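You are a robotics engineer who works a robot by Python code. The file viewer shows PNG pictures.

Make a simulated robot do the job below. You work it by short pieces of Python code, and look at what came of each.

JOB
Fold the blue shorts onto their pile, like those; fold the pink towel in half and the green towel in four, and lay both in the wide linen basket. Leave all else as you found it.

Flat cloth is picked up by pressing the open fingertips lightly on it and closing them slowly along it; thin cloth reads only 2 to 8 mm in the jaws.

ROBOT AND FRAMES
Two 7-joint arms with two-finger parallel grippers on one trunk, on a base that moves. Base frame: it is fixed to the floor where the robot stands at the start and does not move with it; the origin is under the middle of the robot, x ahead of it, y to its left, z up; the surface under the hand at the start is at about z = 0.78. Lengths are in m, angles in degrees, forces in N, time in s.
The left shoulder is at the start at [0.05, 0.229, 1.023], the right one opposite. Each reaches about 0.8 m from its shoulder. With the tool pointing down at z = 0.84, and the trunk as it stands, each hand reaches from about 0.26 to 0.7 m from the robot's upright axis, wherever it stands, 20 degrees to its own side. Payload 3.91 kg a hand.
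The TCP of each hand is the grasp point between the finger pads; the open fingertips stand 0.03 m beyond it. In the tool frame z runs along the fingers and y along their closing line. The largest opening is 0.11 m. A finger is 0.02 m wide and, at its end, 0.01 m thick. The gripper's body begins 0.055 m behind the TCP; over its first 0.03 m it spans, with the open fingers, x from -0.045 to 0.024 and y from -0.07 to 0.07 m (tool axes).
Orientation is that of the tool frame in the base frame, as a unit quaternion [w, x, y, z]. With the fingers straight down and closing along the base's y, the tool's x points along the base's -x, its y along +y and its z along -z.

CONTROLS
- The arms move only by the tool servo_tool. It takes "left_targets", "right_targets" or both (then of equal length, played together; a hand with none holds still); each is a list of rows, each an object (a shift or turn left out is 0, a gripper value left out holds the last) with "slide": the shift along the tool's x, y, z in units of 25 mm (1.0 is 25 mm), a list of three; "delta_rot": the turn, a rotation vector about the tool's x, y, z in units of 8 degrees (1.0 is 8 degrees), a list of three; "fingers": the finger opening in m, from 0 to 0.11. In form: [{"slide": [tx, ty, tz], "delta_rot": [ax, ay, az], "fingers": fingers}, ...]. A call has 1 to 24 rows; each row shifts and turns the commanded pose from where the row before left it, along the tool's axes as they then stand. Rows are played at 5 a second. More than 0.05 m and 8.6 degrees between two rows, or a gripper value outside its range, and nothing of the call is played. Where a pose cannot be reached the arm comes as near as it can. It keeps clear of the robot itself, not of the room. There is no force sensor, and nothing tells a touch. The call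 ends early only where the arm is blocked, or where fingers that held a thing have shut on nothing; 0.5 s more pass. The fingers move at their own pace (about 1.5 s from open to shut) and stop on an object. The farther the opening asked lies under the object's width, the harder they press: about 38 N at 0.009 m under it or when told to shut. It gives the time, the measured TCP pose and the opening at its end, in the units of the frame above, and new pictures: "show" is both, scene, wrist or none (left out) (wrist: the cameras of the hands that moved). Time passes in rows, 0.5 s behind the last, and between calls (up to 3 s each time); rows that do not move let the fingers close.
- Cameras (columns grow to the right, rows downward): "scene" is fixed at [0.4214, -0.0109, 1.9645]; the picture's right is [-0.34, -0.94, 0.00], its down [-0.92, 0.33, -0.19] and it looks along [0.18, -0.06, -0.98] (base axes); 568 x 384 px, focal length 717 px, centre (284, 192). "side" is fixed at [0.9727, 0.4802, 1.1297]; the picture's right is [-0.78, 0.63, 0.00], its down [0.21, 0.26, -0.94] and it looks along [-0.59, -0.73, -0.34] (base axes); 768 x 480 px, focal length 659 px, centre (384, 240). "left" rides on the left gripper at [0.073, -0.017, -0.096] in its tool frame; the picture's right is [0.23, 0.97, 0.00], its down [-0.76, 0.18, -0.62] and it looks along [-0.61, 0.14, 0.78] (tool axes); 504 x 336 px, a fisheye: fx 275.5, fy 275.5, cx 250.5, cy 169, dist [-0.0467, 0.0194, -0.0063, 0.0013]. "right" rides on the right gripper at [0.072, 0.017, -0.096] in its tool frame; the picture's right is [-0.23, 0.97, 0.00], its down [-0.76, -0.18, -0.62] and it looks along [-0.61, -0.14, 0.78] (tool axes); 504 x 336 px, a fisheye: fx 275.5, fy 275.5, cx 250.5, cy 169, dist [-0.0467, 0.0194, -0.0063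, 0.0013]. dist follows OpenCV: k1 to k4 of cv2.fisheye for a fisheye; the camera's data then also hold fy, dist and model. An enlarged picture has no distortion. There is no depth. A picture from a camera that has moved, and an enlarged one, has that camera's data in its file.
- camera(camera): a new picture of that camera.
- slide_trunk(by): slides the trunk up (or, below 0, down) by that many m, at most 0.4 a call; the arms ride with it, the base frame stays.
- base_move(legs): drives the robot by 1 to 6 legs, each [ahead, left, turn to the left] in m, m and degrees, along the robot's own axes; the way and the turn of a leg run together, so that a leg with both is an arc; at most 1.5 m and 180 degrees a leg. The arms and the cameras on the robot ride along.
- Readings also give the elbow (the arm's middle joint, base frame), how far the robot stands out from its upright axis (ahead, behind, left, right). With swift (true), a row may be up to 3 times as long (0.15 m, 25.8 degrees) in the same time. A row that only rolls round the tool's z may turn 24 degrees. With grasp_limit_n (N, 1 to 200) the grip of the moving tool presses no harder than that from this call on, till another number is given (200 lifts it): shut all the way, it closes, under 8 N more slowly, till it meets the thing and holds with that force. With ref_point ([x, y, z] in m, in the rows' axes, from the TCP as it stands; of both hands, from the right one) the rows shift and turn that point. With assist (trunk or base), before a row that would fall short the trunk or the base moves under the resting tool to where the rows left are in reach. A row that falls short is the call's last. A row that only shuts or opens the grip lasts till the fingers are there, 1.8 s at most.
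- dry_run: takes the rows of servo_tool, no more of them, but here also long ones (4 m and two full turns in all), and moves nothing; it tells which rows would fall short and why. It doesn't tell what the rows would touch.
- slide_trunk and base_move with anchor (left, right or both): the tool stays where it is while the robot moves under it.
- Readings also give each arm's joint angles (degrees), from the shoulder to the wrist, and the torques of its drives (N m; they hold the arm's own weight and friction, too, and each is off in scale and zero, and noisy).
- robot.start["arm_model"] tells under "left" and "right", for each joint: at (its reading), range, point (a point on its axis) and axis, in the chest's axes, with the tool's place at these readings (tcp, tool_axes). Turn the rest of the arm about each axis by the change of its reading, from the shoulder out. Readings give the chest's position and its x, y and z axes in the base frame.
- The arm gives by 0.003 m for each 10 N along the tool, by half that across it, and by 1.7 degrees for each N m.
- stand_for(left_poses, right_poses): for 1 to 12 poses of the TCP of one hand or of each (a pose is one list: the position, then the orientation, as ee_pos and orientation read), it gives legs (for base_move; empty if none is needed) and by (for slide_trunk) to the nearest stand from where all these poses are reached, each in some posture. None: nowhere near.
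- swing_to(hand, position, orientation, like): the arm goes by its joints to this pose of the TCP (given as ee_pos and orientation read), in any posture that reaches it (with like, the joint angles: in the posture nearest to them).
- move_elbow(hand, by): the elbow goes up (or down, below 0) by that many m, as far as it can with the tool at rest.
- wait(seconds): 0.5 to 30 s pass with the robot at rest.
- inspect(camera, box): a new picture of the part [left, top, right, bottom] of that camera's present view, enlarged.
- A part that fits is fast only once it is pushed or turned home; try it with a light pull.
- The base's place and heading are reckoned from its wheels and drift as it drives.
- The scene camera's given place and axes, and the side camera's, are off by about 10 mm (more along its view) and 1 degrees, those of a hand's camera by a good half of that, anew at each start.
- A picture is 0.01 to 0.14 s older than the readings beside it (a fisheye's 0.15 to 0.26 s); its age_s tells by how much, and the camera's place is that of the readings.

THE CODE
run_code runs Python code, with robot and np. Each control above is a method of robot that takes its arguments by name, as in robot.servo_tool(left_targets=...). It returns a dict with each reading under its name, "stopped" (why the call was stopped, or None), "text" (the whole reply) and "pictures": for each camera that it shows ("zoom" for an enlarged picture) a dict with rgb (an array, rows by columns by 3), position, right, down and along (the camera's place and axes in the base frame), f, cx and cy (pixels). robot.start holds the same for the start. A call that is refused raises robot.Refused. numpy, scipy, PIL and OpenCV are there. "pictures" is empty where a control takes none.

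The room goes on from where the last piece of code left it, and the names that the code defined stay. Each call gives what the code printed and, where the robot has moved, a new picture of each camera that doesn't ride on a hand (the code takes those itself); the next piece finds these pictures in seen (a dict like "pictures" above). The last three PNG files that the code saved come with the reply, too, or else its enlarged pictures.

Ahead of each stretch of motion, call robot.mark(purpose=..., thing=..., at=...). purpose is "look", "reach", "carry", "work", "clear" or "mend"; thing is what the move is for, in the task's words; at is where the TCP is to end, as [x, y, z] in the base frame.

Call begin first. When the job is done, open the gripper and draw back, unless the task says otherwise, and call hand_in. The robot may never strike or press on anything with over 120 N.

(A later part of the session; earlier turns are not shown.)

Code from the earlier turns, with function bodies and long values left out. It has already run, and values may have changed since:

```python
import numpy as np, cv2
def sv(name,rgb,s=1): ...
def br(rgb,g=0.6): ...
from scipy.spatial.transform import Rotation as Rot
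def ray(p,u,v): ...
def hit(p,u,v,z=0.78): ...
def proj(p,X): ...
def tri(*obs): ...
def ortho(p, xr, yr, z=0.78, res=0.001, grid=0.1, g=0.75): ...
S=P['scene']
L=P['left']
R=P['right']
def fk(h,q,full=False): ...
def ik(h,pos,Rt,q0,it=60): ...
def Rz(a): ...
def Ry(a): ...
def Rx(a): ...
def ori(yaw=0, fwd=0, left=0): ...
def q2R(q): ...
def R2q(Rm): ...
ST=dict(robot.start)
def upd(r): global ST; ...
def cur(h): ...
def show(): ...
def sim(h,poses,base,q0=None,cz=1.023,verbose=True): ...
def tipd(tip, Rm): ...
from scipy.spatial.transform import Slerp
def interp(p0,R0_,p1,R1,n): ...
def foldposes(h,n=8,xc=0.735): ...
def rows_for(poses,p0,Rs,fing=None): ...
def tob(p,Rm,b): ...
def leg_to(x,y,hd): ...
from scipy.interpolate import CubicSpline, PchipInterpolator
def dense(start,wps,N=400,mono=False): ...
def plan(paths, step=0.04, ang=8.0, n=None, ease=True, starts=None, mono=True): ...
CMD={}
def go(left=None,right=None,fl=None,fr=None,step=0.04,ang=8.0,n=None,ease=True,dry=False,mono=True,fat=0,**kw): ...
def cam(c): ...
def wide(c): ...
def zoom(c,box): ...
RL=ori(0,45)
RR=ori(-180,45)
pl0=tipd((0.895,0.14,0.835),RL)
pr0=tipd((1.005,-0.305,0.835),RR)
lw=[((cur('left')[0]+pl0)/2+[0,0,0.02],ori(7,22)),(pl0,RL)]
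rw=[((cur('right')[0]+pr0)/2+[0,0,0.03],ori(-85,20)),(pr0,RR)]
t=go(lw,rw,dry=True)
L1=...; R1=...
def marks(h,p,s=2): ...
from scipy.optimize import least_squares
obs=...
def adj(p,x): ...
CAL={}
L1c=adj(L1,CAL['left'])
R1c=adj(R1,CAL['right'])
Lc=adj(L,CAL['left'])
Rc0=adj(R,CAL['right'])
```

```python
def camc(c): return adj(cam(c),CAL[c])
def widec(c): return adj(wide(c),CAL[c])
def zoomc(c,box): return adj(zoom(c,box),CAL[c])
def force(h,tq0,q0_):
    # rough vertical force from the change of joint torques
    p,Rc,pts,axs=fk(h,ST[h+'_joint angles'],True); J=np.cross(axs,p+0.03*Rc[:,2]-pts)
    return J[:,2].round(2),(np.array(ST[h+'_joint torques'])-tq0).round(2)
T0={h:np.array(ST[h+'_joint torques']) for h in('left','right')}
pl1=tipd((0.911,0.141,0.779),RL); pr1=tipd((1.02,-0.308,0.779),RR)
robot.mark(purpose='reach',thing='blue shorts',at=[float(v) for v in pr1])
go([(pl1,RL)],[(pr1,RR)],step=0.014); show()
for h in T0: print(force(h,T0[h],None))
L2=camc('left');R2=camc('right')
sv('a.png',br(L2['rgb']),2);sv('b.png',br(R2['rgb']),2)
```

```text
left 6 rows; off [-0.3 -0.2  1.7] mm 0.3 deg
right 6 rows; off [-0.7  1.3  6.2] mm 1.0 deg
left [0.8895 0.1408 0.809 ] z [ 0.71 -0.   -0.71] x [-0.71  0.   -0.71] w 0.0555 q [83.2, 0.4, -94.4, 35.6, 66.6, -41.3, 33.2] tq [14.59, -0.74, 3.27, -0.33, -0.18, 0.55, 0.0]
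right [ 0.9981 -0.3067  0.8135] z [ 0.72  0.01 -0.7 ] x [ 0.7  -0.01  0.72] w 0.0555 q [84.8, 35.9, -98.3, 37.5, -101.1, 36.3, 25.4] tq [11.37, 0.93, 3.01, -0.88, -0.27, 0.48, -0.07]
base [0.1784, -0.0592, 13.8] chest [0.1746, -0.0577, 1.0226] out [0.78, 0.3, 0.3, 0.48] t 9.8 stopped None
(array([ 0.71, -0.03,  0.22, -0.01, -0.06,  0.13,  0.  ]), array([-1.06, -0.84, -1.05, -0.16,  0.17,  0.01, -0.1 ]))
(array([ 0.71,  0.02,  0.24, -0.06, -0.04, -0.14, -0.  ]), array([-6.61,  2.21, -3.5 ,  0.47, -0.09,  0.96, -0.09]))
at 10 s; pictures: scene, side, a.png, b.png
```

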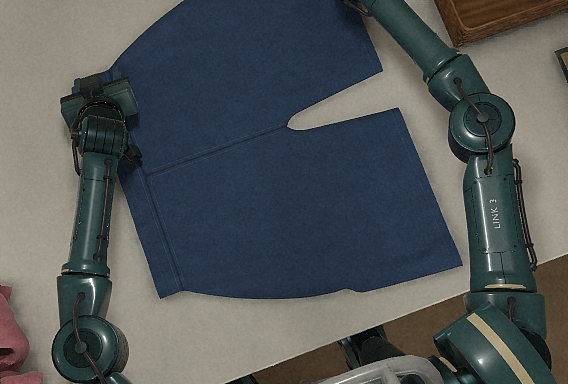

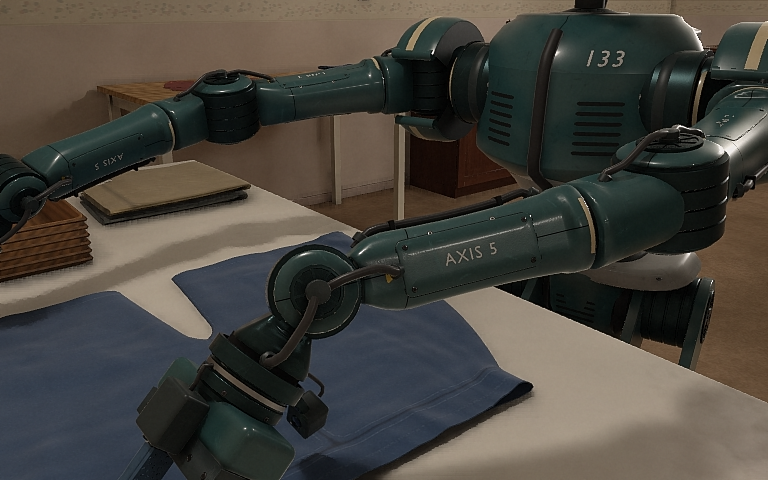

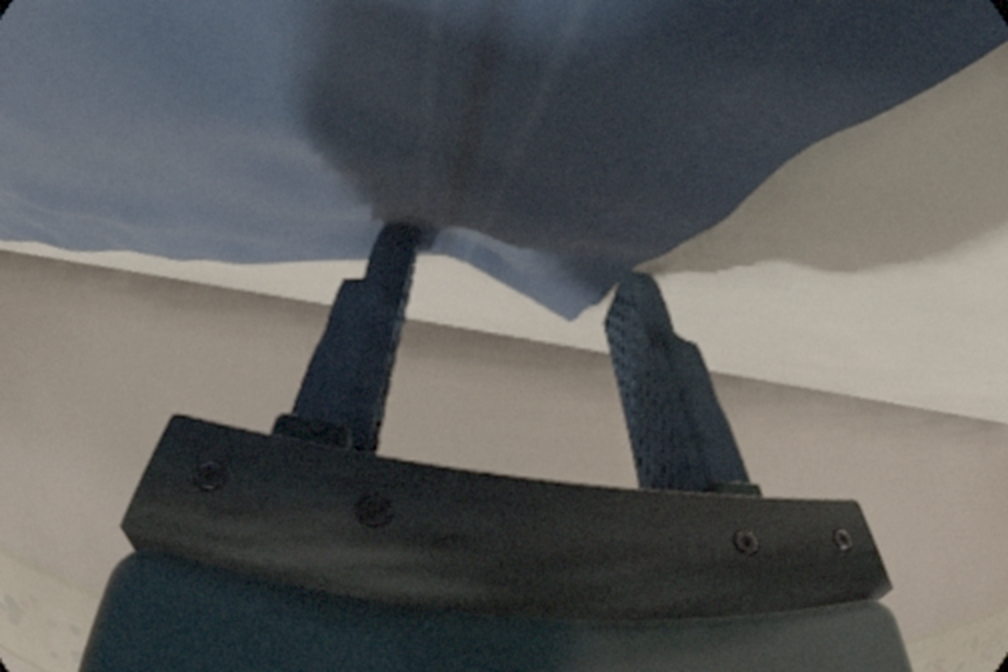

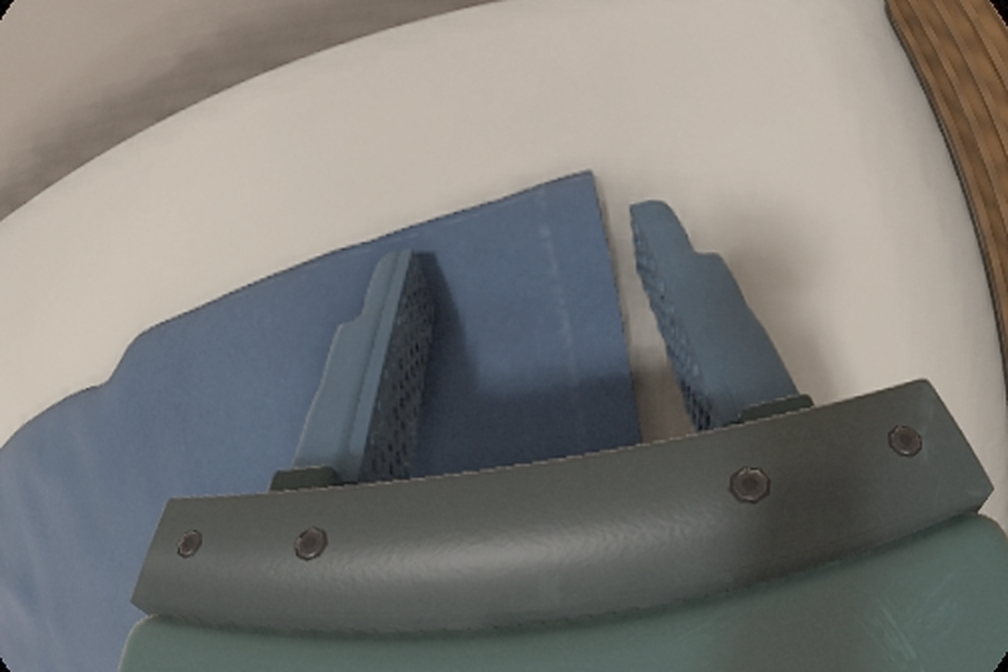

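```python
def rowz(h,dz,f=None):
    Rm=cur(h)[1]; row={'slide':[float(v) for v in Rm.T@np.array([0,0,dz])/0.025]}
    if f is not None: row['fingers']=float(f)
    return row
robot.mark(purpose='reach',thing='blue shorts',at=[float(v) for v in pr1])
ws=[0.055,0.049,0.043,0.037,0.031]
r=upd(robot.servo_tool(left_targets=[rowz('left',-0.0025 if i==0 else 0,w) for i,w in enumerate(ws)],right_targets=[rowz('right',0,w) for w in ws])); show()
L2=camc('left');R2=camc('right')
sv('a.png',br(L2['rgb']),2);sv('b.png',br(R2['rgb']),2)
```

```text
left [0.8896 0.1376 0.8086] z [ 0.71 -0.01 -0.7 ] x [-0.7  -0.   -0.71] w 0.031 q [83.1, 0.1, -94.3, 35.5, 66.4, -41.1, 33.5] tq [12.82, 1.27, 2.37, -1.13, -0.39, -0.77, -0.04]
right [ 0.9985 -0.3033  0.8133] z [ 0.72  0.01 -0.7 ] x [ 0.7  -0.    0.72] w 0.0315 q [84.7, 35.7, -98.1, 37.4, -100.7, 36.2, 24.8] tq [11.49, 3.1, 2.44, -3.03, -0.54, 0.81, -0.09]
base [0.1746, -0.0589, 13.9] chest [0.1744, -0.0578, 1.0225] out [0.77, 0.3, 0.3, 0.48] t 11.9 stopped None
at 12 s; pictures: scene, side, a.png, b.png
```

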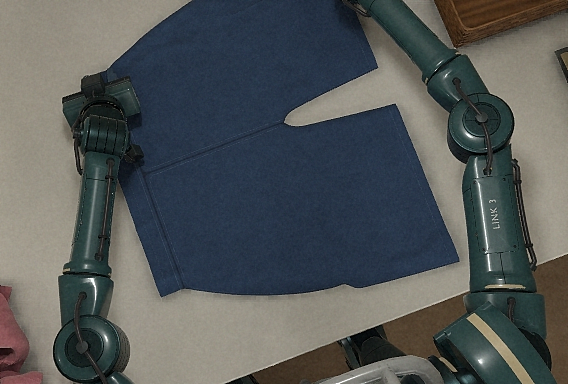

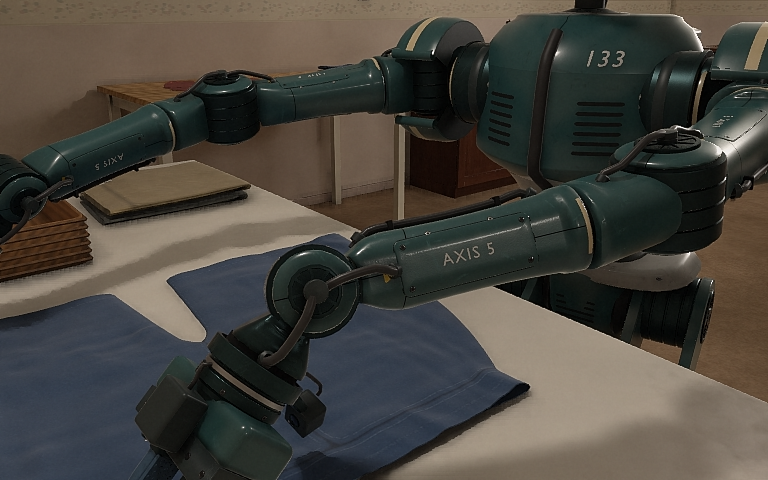

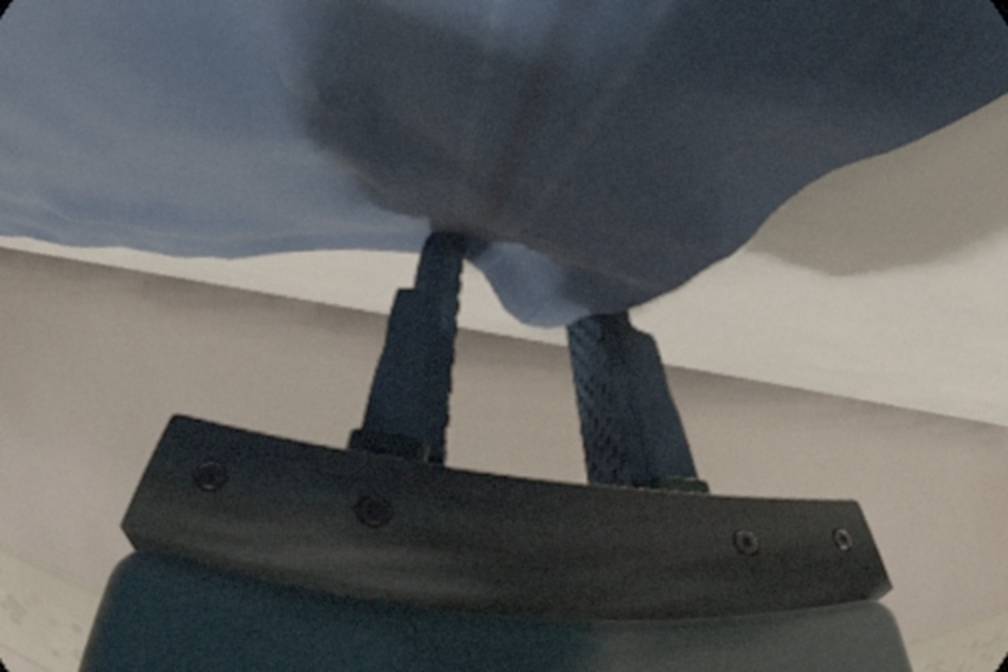

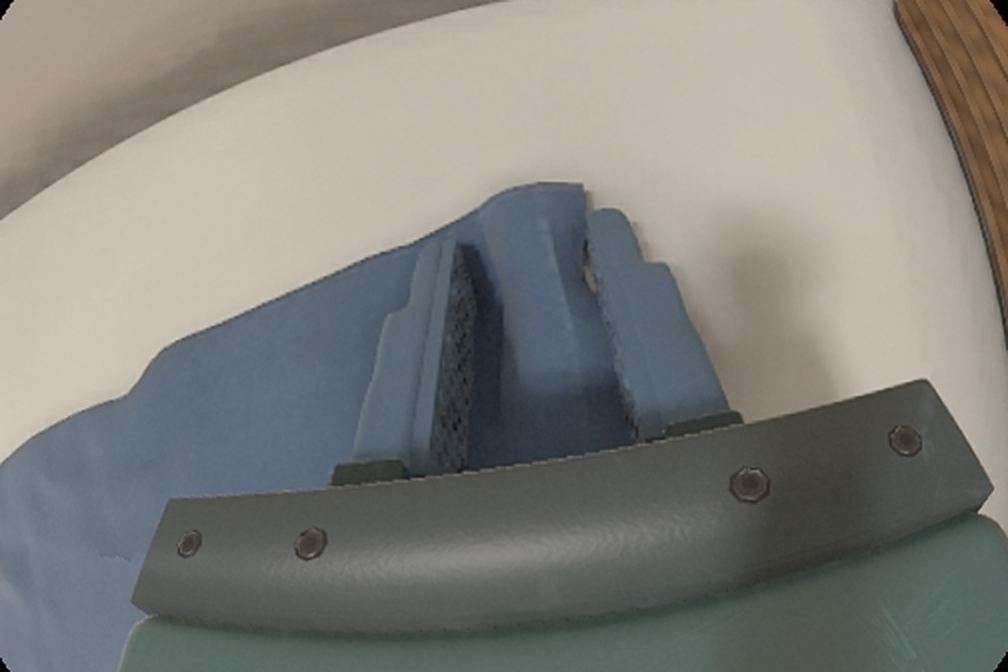

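```python
CMD['left']=(pl1+[0,0,-0.0025],RL); CMD['right']=(pr1,RR)
def cmd(h): return CMD[h] if CMD.get(h) is not None else cur(h)
def play(pl,fing=None,**kw):
    rows={h:rows_for(pl[h],*cmd(h),None if not fing else fing.get(h)) for h in pl}; N=len(next(iter(pl.values())))
    k=int(np.ceil(N/24)); cuts=np.linspace(0,N,k+1).round().astype(int); ok=True
    for a,b in zip(cuts[:-1],cuts[1:]):
        r=upd(robot.servo_tool(**{h+'_targets':rows[h][a:b] for h in rows},**kw))
        if r['stopped']: print('STOPPED',r['text']); ok=False; break
    for h in pl:
        print(h,N,'rows; off',((cur(h)[0]-pl[h][-1][0])*1000).round(1),'mm',np.degrees(Rot.from_matrix(cur(h)[1]@pl[h][-1][1].T).magnitude()).round(1),'deg; w',ST[h+'_width'])
        CMD[h]=pl[h][-1] if ok else None
    return ok
def go(left=None,right=None,fl=None,fr=None,step=0.04,ang=8.0,n=None,ease=True,dry=False,mono=True,fat=0,**kw):
    paths={h:w for h,w in(('left',left),('right',right)) if w}
    pl=plan(paths,step,ang,n,ease,starts={h:cmd(h) for h in paths},mono=mono); N=len(next(iter(pl.values())))
    if dry:
        k=int(np.ceil(N/24)); a={h+'_targets':rows_for(pl[h][::-1][::k][::-1],*cmd(h)) for h in pl}
        t=robot.dry_run(**a)['text']; print(N,'rows:',t); return 'every row' in t
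    F={'left':fl,'right':fr}; fing={}
    for h in pl:
        f=F[h]; fing[h]=None if f is None else ([f(i/(N-1+1e-9)) for i in range(N)] if callable(f) else [f if i>=int(fat*(N-1)) else None for i in range(N)])
    return play(pl,fing,**kw)
ws=[0.025,0.019,0.013,0.006,0.0,0.0,0.0]; sh=[0.004,0.008,0.011,0.014,0.015,0.015,0.015]
pl={'left':[(CMD['left'][0]+[0,-s,0],RL) for s in sh],'right':[(CMD['right'][0]+[0,s,0.001],RR) for s in sh]}
play(pl,{'left':ws,'right':ws}); show()
L2=camc('left');R2=camc('right')
sv('a.png',br(L2['rgb']),2);sv('b.png',br(R2['rgb']),2)
```

```text
left 7 rows; off [0.  0.7 4.2] mm 0.6 deg; w 0.0075
right 7 rows; off [-0.4  1.3  5.4] mm 0.7 deg; w 0.004
left [0.8898 0.1267 0.809 ] z [ 0.71  0.   -0.7 ] x [-0.7   0.   -0.71] w 0.0075 q [83.1, -1.5, -94.6, 34.9, 64.8, -41.6, 35.6] tq [11.59, -1.04, 2.68, 0.32, 0.17, -0.22, 0.06]
right [ 0.9984 -0.2917  0.8137] z [ 0.72  0.   -0.7 ] x [0.7  0.   0.72] w 0.004 q [85.1, 34.3, -99.1, 37.5, -102.7, 37.0, 27.7] tq [13.16, 0.36, 3.58, -1.42, -0.04, 0.18, 0.03]
base [0.1745, -0.0589, 13.9] chest [0.1743, -0.0578, 1.0225] out [0.77, 0.3, 0.3, 0.47] t 13.4 stopped None
at 13 s; pictures: scene, side, a.png, b.png
```

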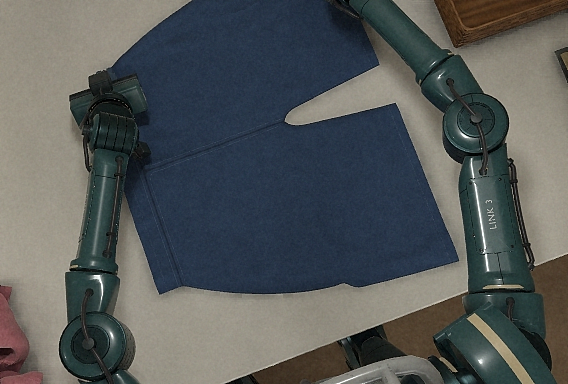

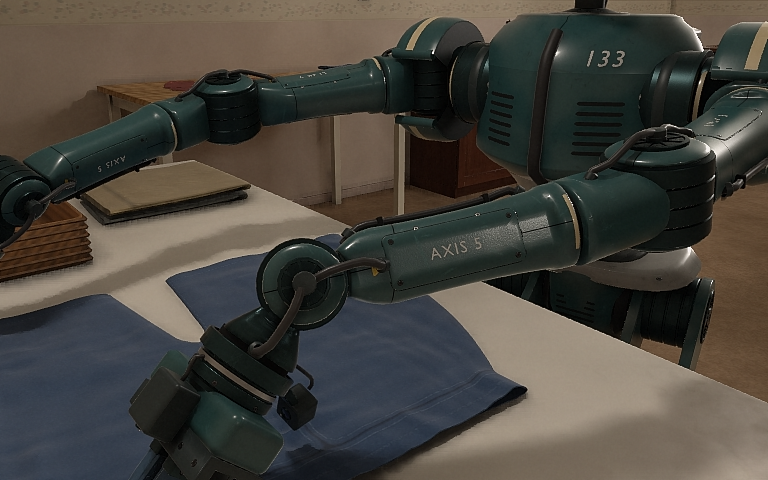

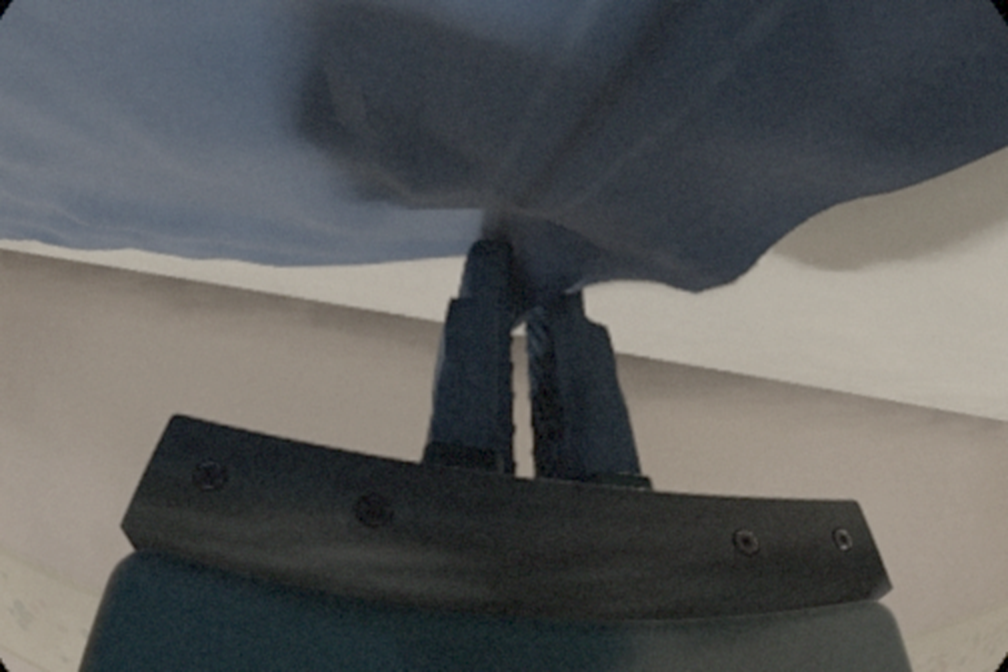

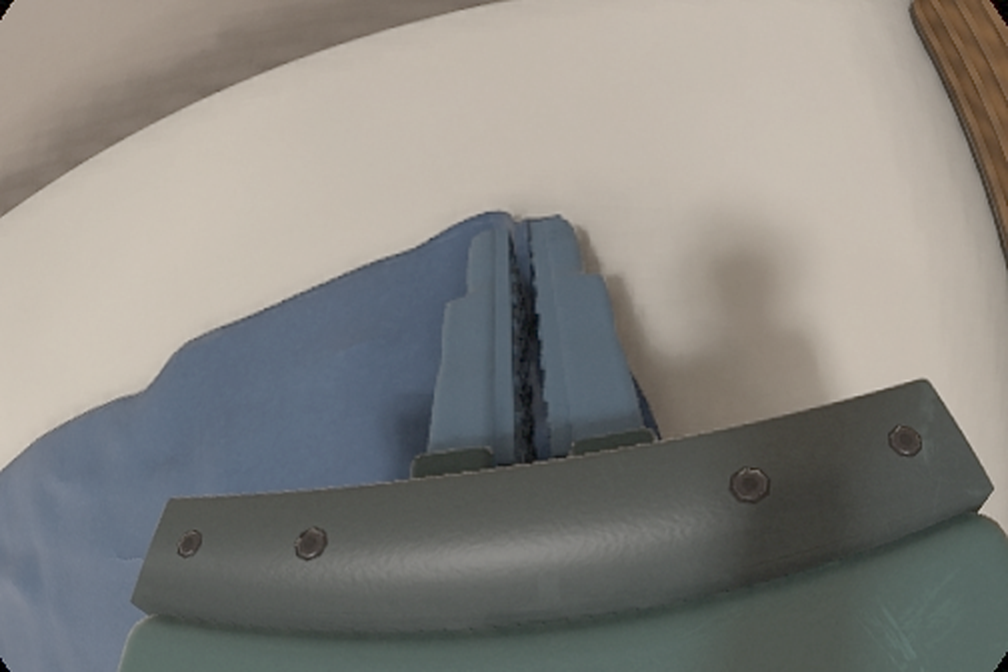

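```python
def fp1(h,ss,xc=0.733):
    if h=='right': x0=1.02;x1=0.440;ya=-0.292;y1=-0.279;sg=1;y0=-180;te=-33
    else: x0=0.911;x1=0.549;ya=0.126;y1=0.116;sg=-1;y0=0;te=-20
    poses=[]
    for s in ss:
        a=np.pi*s; r_=(x0-x1)/2
        Rm=ori(y0+sg*180*s,45+(te-45)*s,sg*(20*np.sin(a/2)))
        tip=((x0+x1)/2+r_*np.cos(a),ya+(y1-ya)*min(1,4*s),0.785+0.78*r_*np.sin(a)+0.018*s)
        poses.append((tipd(tip,Rm),Rm))
    return poses
ss=np.linspace(0,0.8,9)[1:]
if go(fp1('left',ss),fp1('right',ss),dry=True):
    robot.mark(purpose='work',thing='blue shorts',at=[float(v) for v in fp1('right',[1])[0][0]])
    go(fp1('left',ss),fp1('right',ss),ang=8.2); show()
    L3=widec('left');R3=widec('right')
    sv('a.png',br(L3['rgb'][::-1,::-1]),2);sv('b.png',br(R3['rgb'][::-1,::-1]),2)
```

```text
21 rows: every row is in reach
left 20 rows; off [-1.5 -2.7  0.9] mm 1.0 deg; w 0.0037
right 20 rows; off [-0.8  1.9 -0.5] mm 0.7 deg; w 0.0035
left [0.5857 0.1231 0.9143] z [-0.13 -0.34 -0.93] x [ 0.79  0.53 -0.3 ] w 0.0037 q [88.8, 32.7, -76.2, 93.9, 108.8, -93.2, -94.4] tq [12.22, 2.96, 4.73, -1.29, -1.11, -1.42, -0.02]
right [ 0.5034 -0.2867  0.9631] z [-0.28  0.33 -0.9 ] x [-0.74  0.52  0.42] w 0.0035 q [106.1, 89.5, -82.3, 126.6, -49.5, 101.6, -83.7] tq [5.19, -1.7, 6.15, -2.05, 0.16, 1.87, -0.07]
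base [0.1745, -0.0589, 13.9] chest [0.1757, -0.0578, 1.0237] out [0.55, 0.3, 0.44, 0.6] t 17.9 stopped None
at 18 s; pictures: scene, side, a.png, b.png
```

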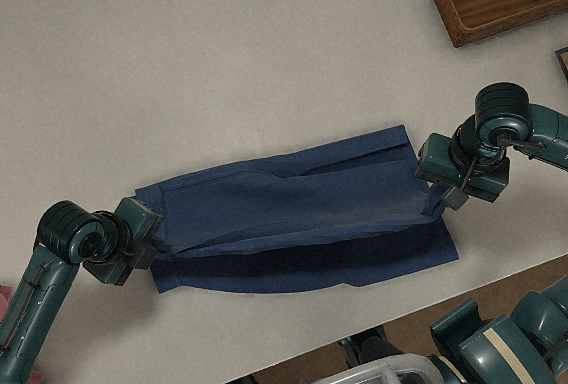

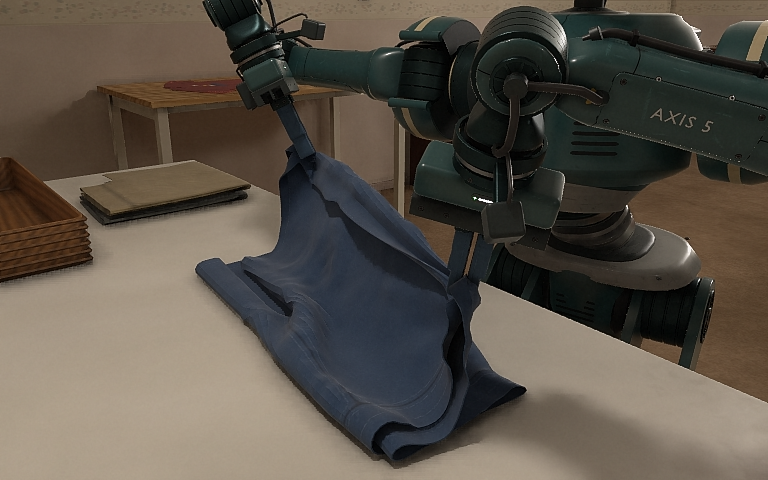

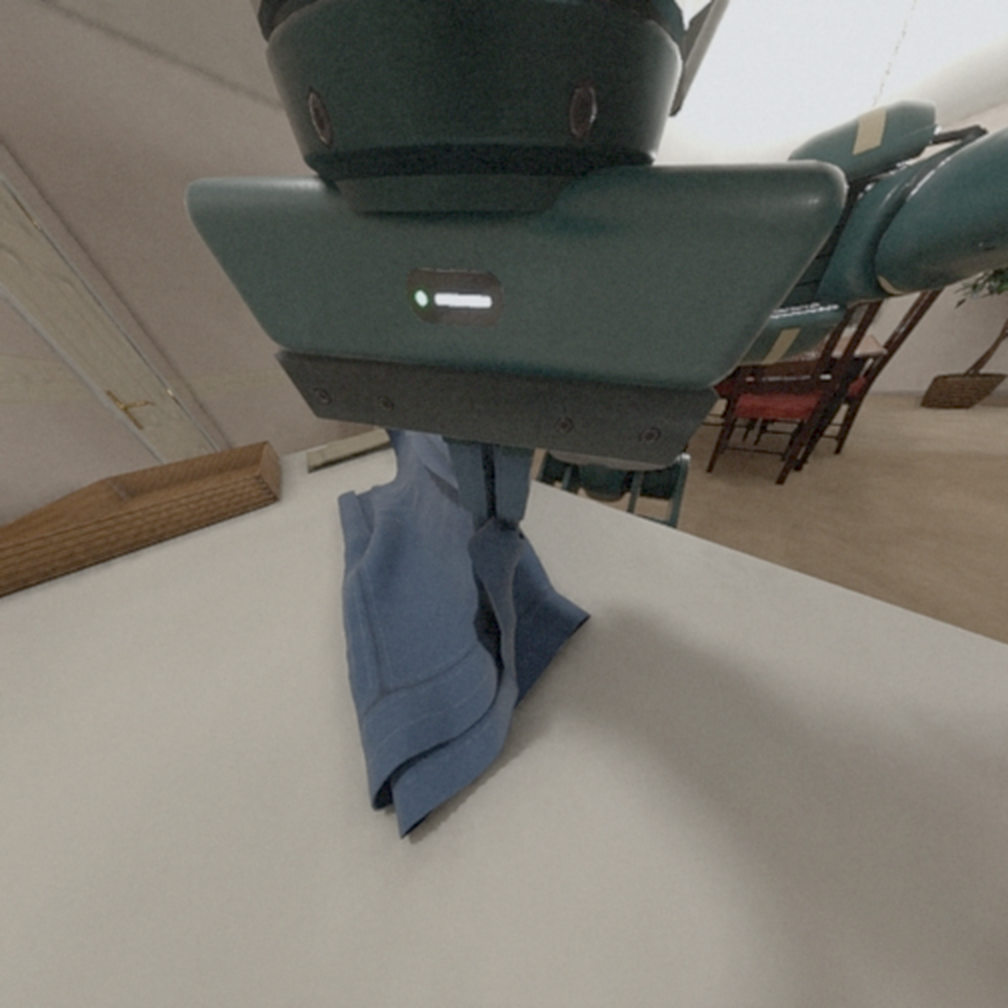

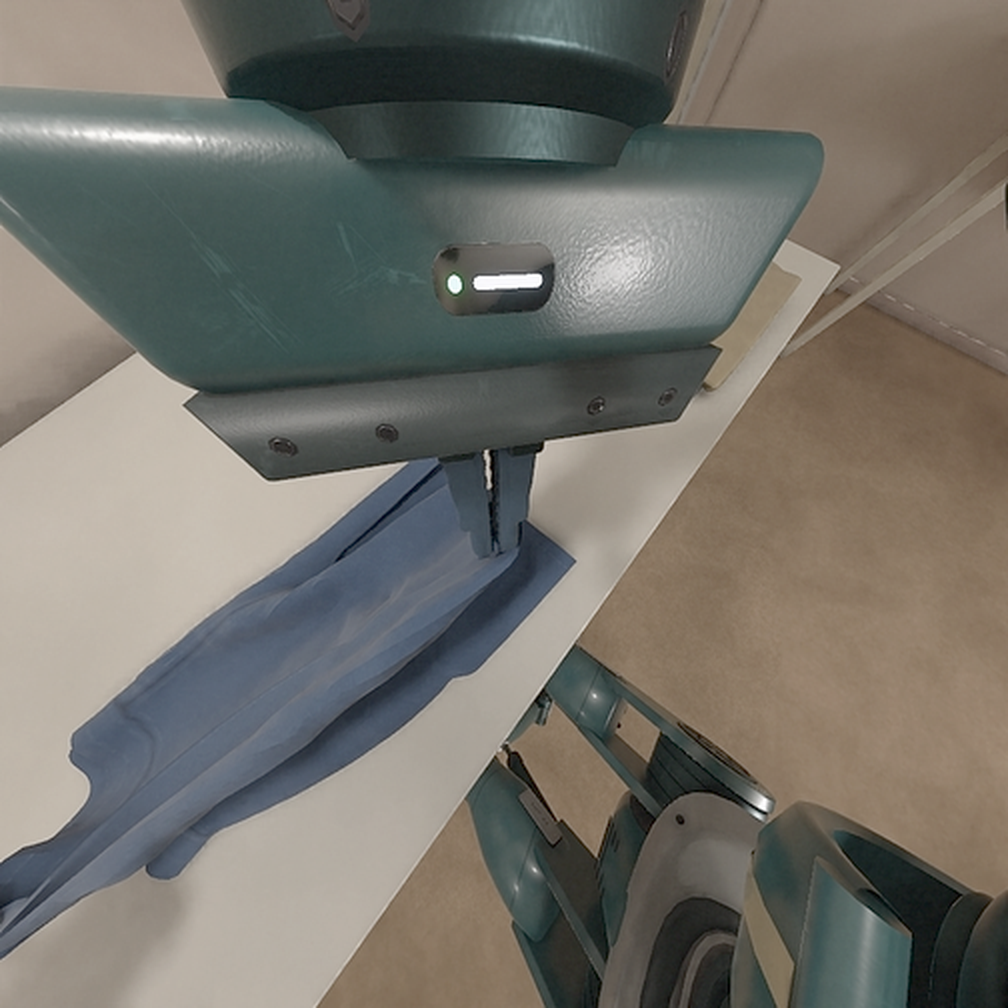

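```python
zs=zoom('scene',[110,90,480,330]); sv('a.png',ortho(zs,(0.36,0.85),(-0.42,0.25),z=0.785,res=0.0006,grid=0.05,g=0.6))
zd=zoom('side',[180,130,540,480]); sv('b.png',br(zd['rgb'],0.6),1.6)
zd=zoom('side',[185,235,345,345]); sv('c.png',br(zd['rgb'],0.6),1.4)
```

```text
at 18 s; pictures: a.png, b.png, c.png
```

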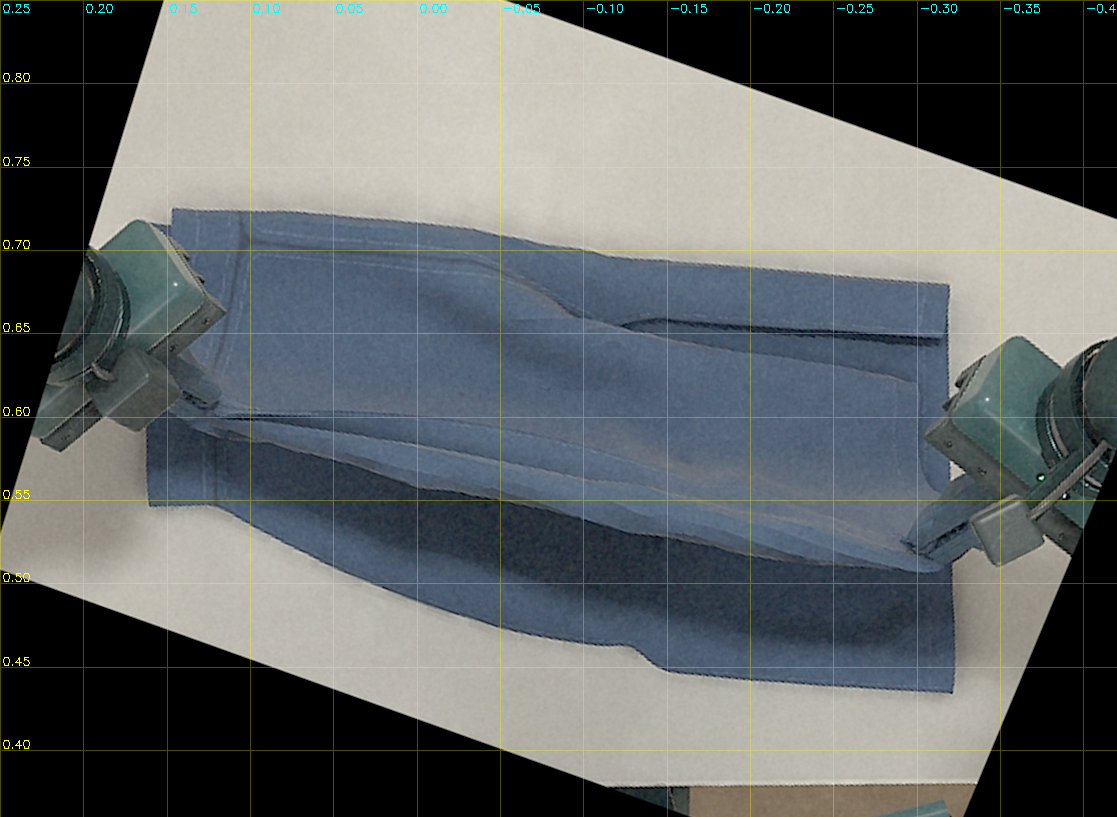

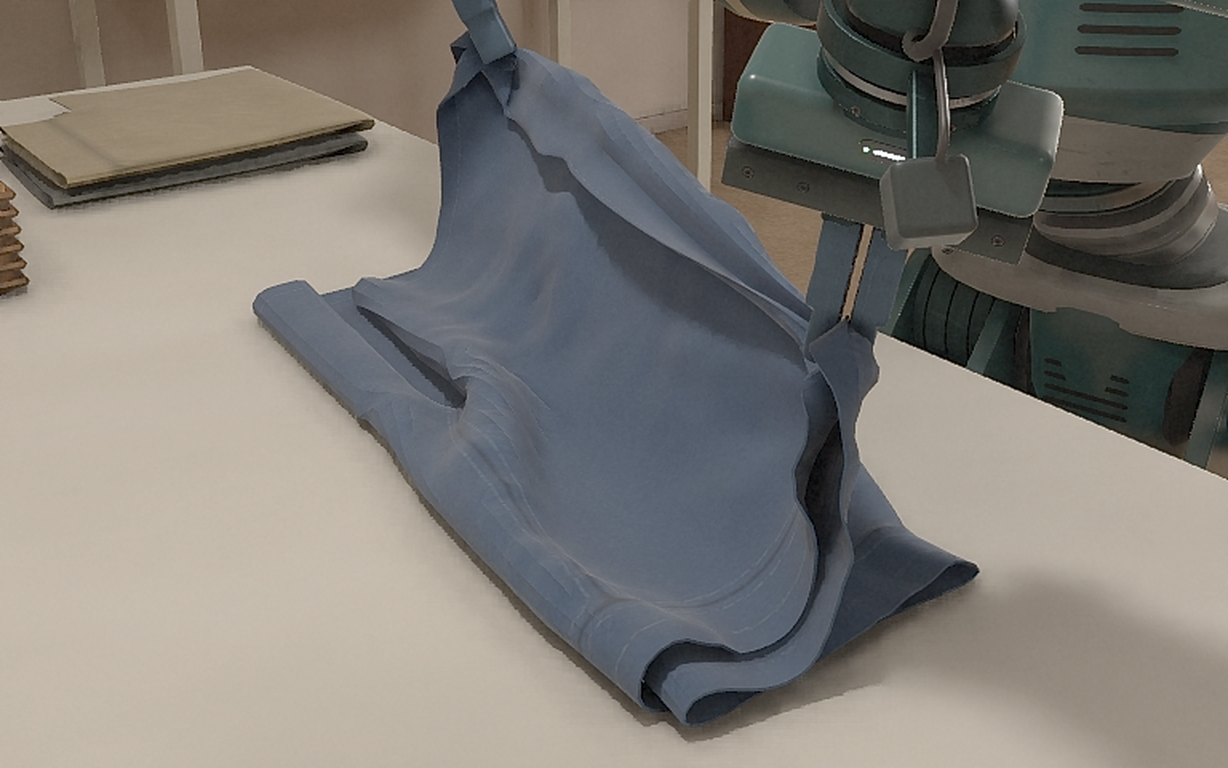

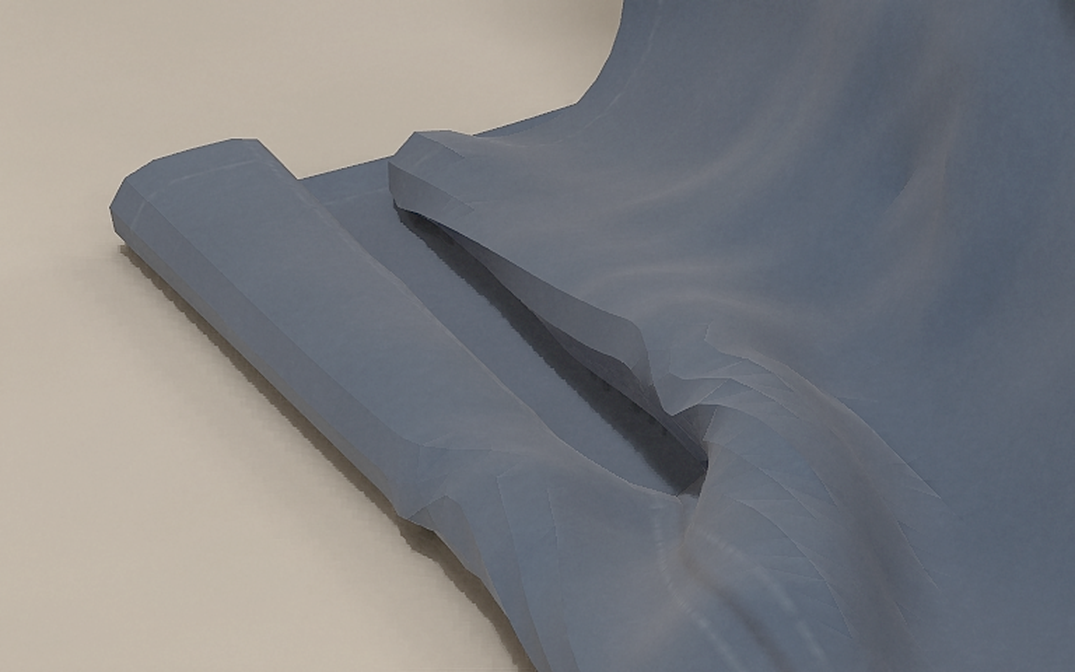

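```python
def pR(x,h,roll,fwd,y=-0.279,inw=20): 
    Rm=ori(-180+roll,fwd,inw); return (tipd((x,y,0.785+h),Rm),Rm)
def pL(x,h,roll,fwd,y=0.116,inw=20): 
    Rm=ori(-roll,fwd,-inw); return (tipd((x,y,0.785+h),Rm),Rm)
rw=[pR(0.60,0.275,130,8,y=-0.274),pR(0.69,0.345,115,28,y=-0.270),pR(0.76,0.305,108,28,y=-0.272),pR(0.84,0.225,100,28,y=-0.276)]
lw=[pL(0.65,0.16,130,0),pL(0.71,0.208,115,12),pL(0.745,0.185,108,18),pL(0.795,0.14,100,24)]
for a,b in zip(lw,rw): print(np.linalg.norm(a[0]+0.03*a[1][:,2]-b[0]-0.03*b[1][:,2]))
if go(lw,rw,dry=True):
    robot.mark(purpose='mend',thing='blue shorts',at=[float(v) for v in rw[-1][0]])
    go(lw,rw,step=0.03); show()
    zs=zoom('scene',[70,20,480,330]); sv('a.png',ortho(zs,(0.36,0.95),(-0.42,0.25),z=0.785,res=0.0007,grid=0.05,g=0.6))
    zd=zoom('side',[0,60,540,480]); sv('b.png',br(zd['rgb'],0.6),1.6)
```

```text
0.4094169201753986
0.40968569062989224
0.4062446651275187
0.4035962345126435
14 rows: every row is in reach
left 17 rows; off [ 0.4 -0.5 -0.6] mm 0.5 deg; w 0.0037
right 17 rows; off [-0.1  0.9 -1.1] mm 0.4 deg; w 0.0035
left [0.7834 0.1255 0.9526] z [ 0.39 -0.33 -0.86] x [ 0.24  0.94 -0.26] w 0.0037 q [94.3, 16.8, -78.7, 60.4, 93.0, -72.5, -70.8] tq [14.79, 0.87, 4.81, -0.11, -0.24, 0.4, 0.1]
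right [ 0.8261 -0.285   1.0361] z [ 0.46  0.33 -0.83] x [-0.24  0.94  0.24] w 0.0035 q [109.2, 60.8, -86.2, 79.0, -83.2, 77.6, -66.8] tq [13.57, -2.95, 7.79, -1.29, -0.34, -0.6, 0.11]
base [0.1745, -0.0589, 13.9] chest [0.1759, -0.0581, 1.0225] out [0.67, 0.3, 0.37, 0.55] t 22.0 stopped None
at 23 s; pictures: scene, side, a.png, b.png
```

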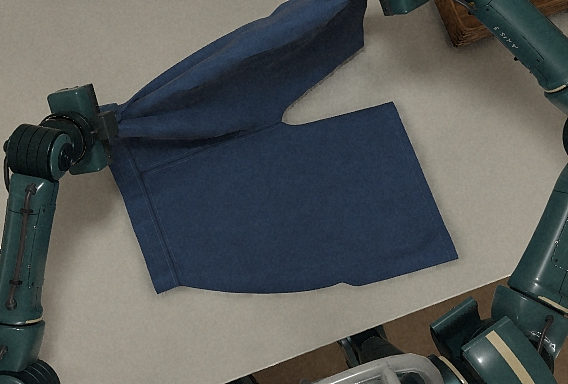

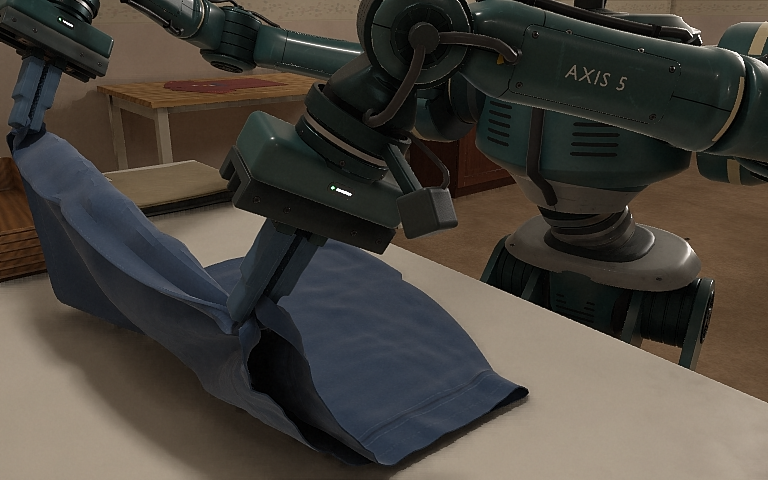

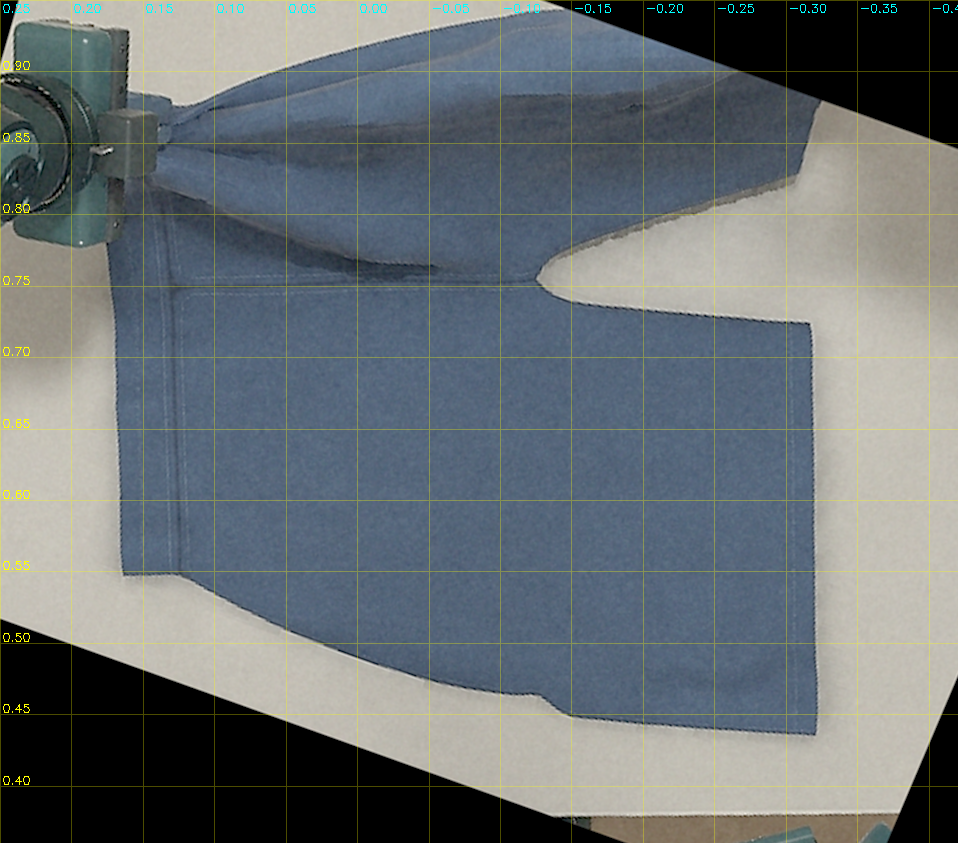

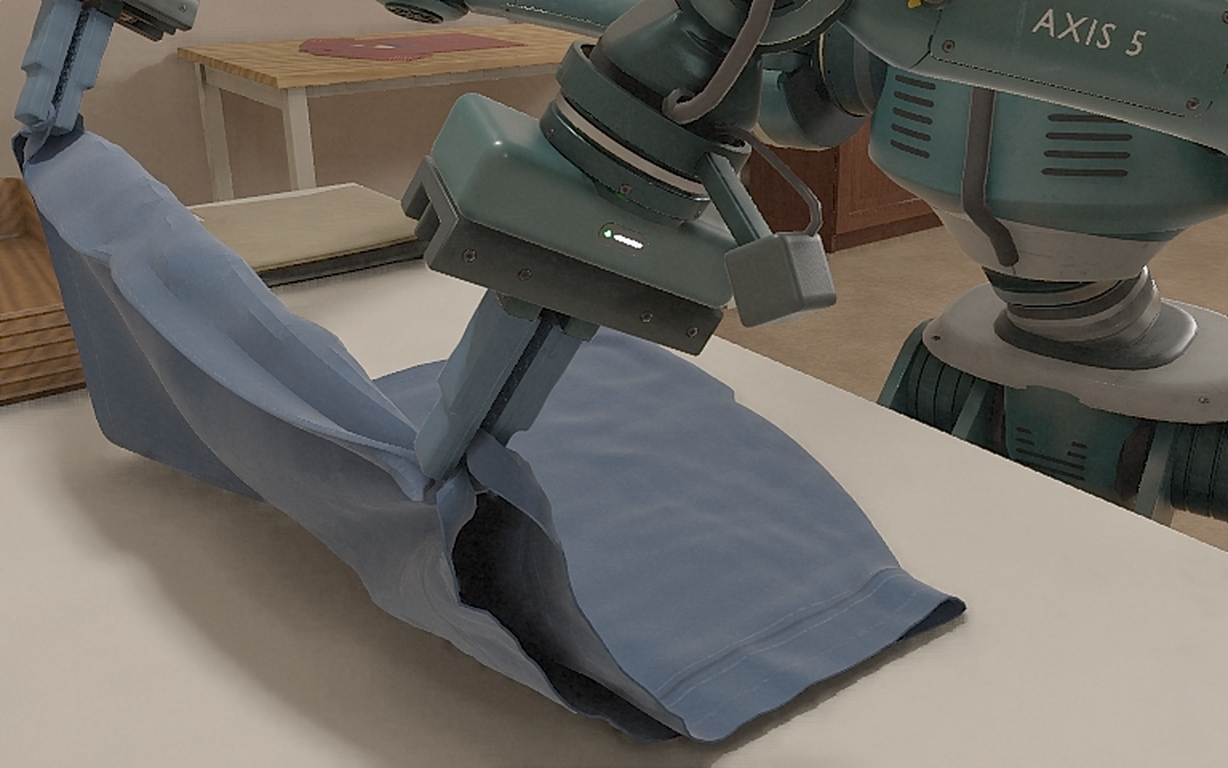

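```python
show()
rw=[pR(0.785,0.255,108,26,y=-0.276),pR(0.733,0.282,118,18,y=-0.276),pR(0.665,0.222,132,4,y=-0.278),pR(0.595,0.152,146,-10),pR(0.525,0.085,160,-22)]
lw=[pL(0.765,0.158,108,18),pL(0.733,0.177,118,12),pL(0.69,0.138,132,4),pL(0.646,0.096,146,-5),pL(0.602,0.056,160,-12)]
if go(lw,rw,dry=True):
    robot.mark(purpose='work',thing='blue shorts',at=[float(v) for v in rw[-1][0]])
    go(lw,rw,step=0.028); show()
    zs=zoom('scene',[110,80,480,330]); sv('a.png',ortho(zs,(0.36,0.85),(-0.42,0.25),z=0.785,res=0.0006,grid=0.05,g=0.6))
    zd=zoom('side',[140,150,560,480]); sv('b.png',br(zd['rgb'],0.6),1.6)
```

```text
left [0.7834 0.1255 0.9526] z [ 0.39 -0.33 -0.86] x [ 0.24  0.94 -0.26] w 0.0037 q [94.3, 16.8, -78.7, 60.4, 93.0, -72.5, -70.8] tq [14.79, 0.87, 4.81, -0.11, -0.24, 0.4, 0.1]
right [ 0.8261 -0.285   1.0361] z [ 0.46  0.33 -0.83] x [-0.24  0.94  0.24] w 0.0035 q [109.2, 60.8, -86.2, 79.0, -83.2, 77.6, -66.8] tq [13.57, -2.95, 7.79, -1.29, -0.34, -0.6, 0.11]
base [0.1745, -0.0589, 13.9] chest [0.1759, -0.0581, 1.0225] out [0.67, 0.3, 0.37, 0.55] t 22.0 stopped None
12 rows: every row is in reach
left 16 rows; off [-0.7 -2.1  0.5] mm 0.6 deg; w 0.0035
right 16 rows; off [ 0.2  1.6 -0. ] mm 0.7 deg; w 0.0035
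left [0.6074 0.1241 0.8721] z [-0.2  -0.35 -0.91] x [ 0.91  0.29 -0.31] w 0.0035 q [84.6, 28.6, -77.8, 84.7, 107.8, -94.0, -115.8] tq [12.9, 2.3, 4.81, -0.52, -0.76, -1.05, -0.03]
right [ 0.5362 -0.2874  0.9006] z [-0.36  0.34 -0.87] x [-0.85  0.27  0.45] w 0.0035 q [97.6, 86.7, -89.2, 120.3, -55.7, 95.4, -108.6] tq [6.26, -0.46, 6.68, -1.16, -0.14, 1.42, 0.03]
base [0.1745, -0.0589, 13.9] chest [0.1757, -0.058, 1.0225] out [0.59, 0.3, 0.43, 0.6] t 26.3 stopped None
at 26 s; pictures: scene, side, a.png, b.png
```

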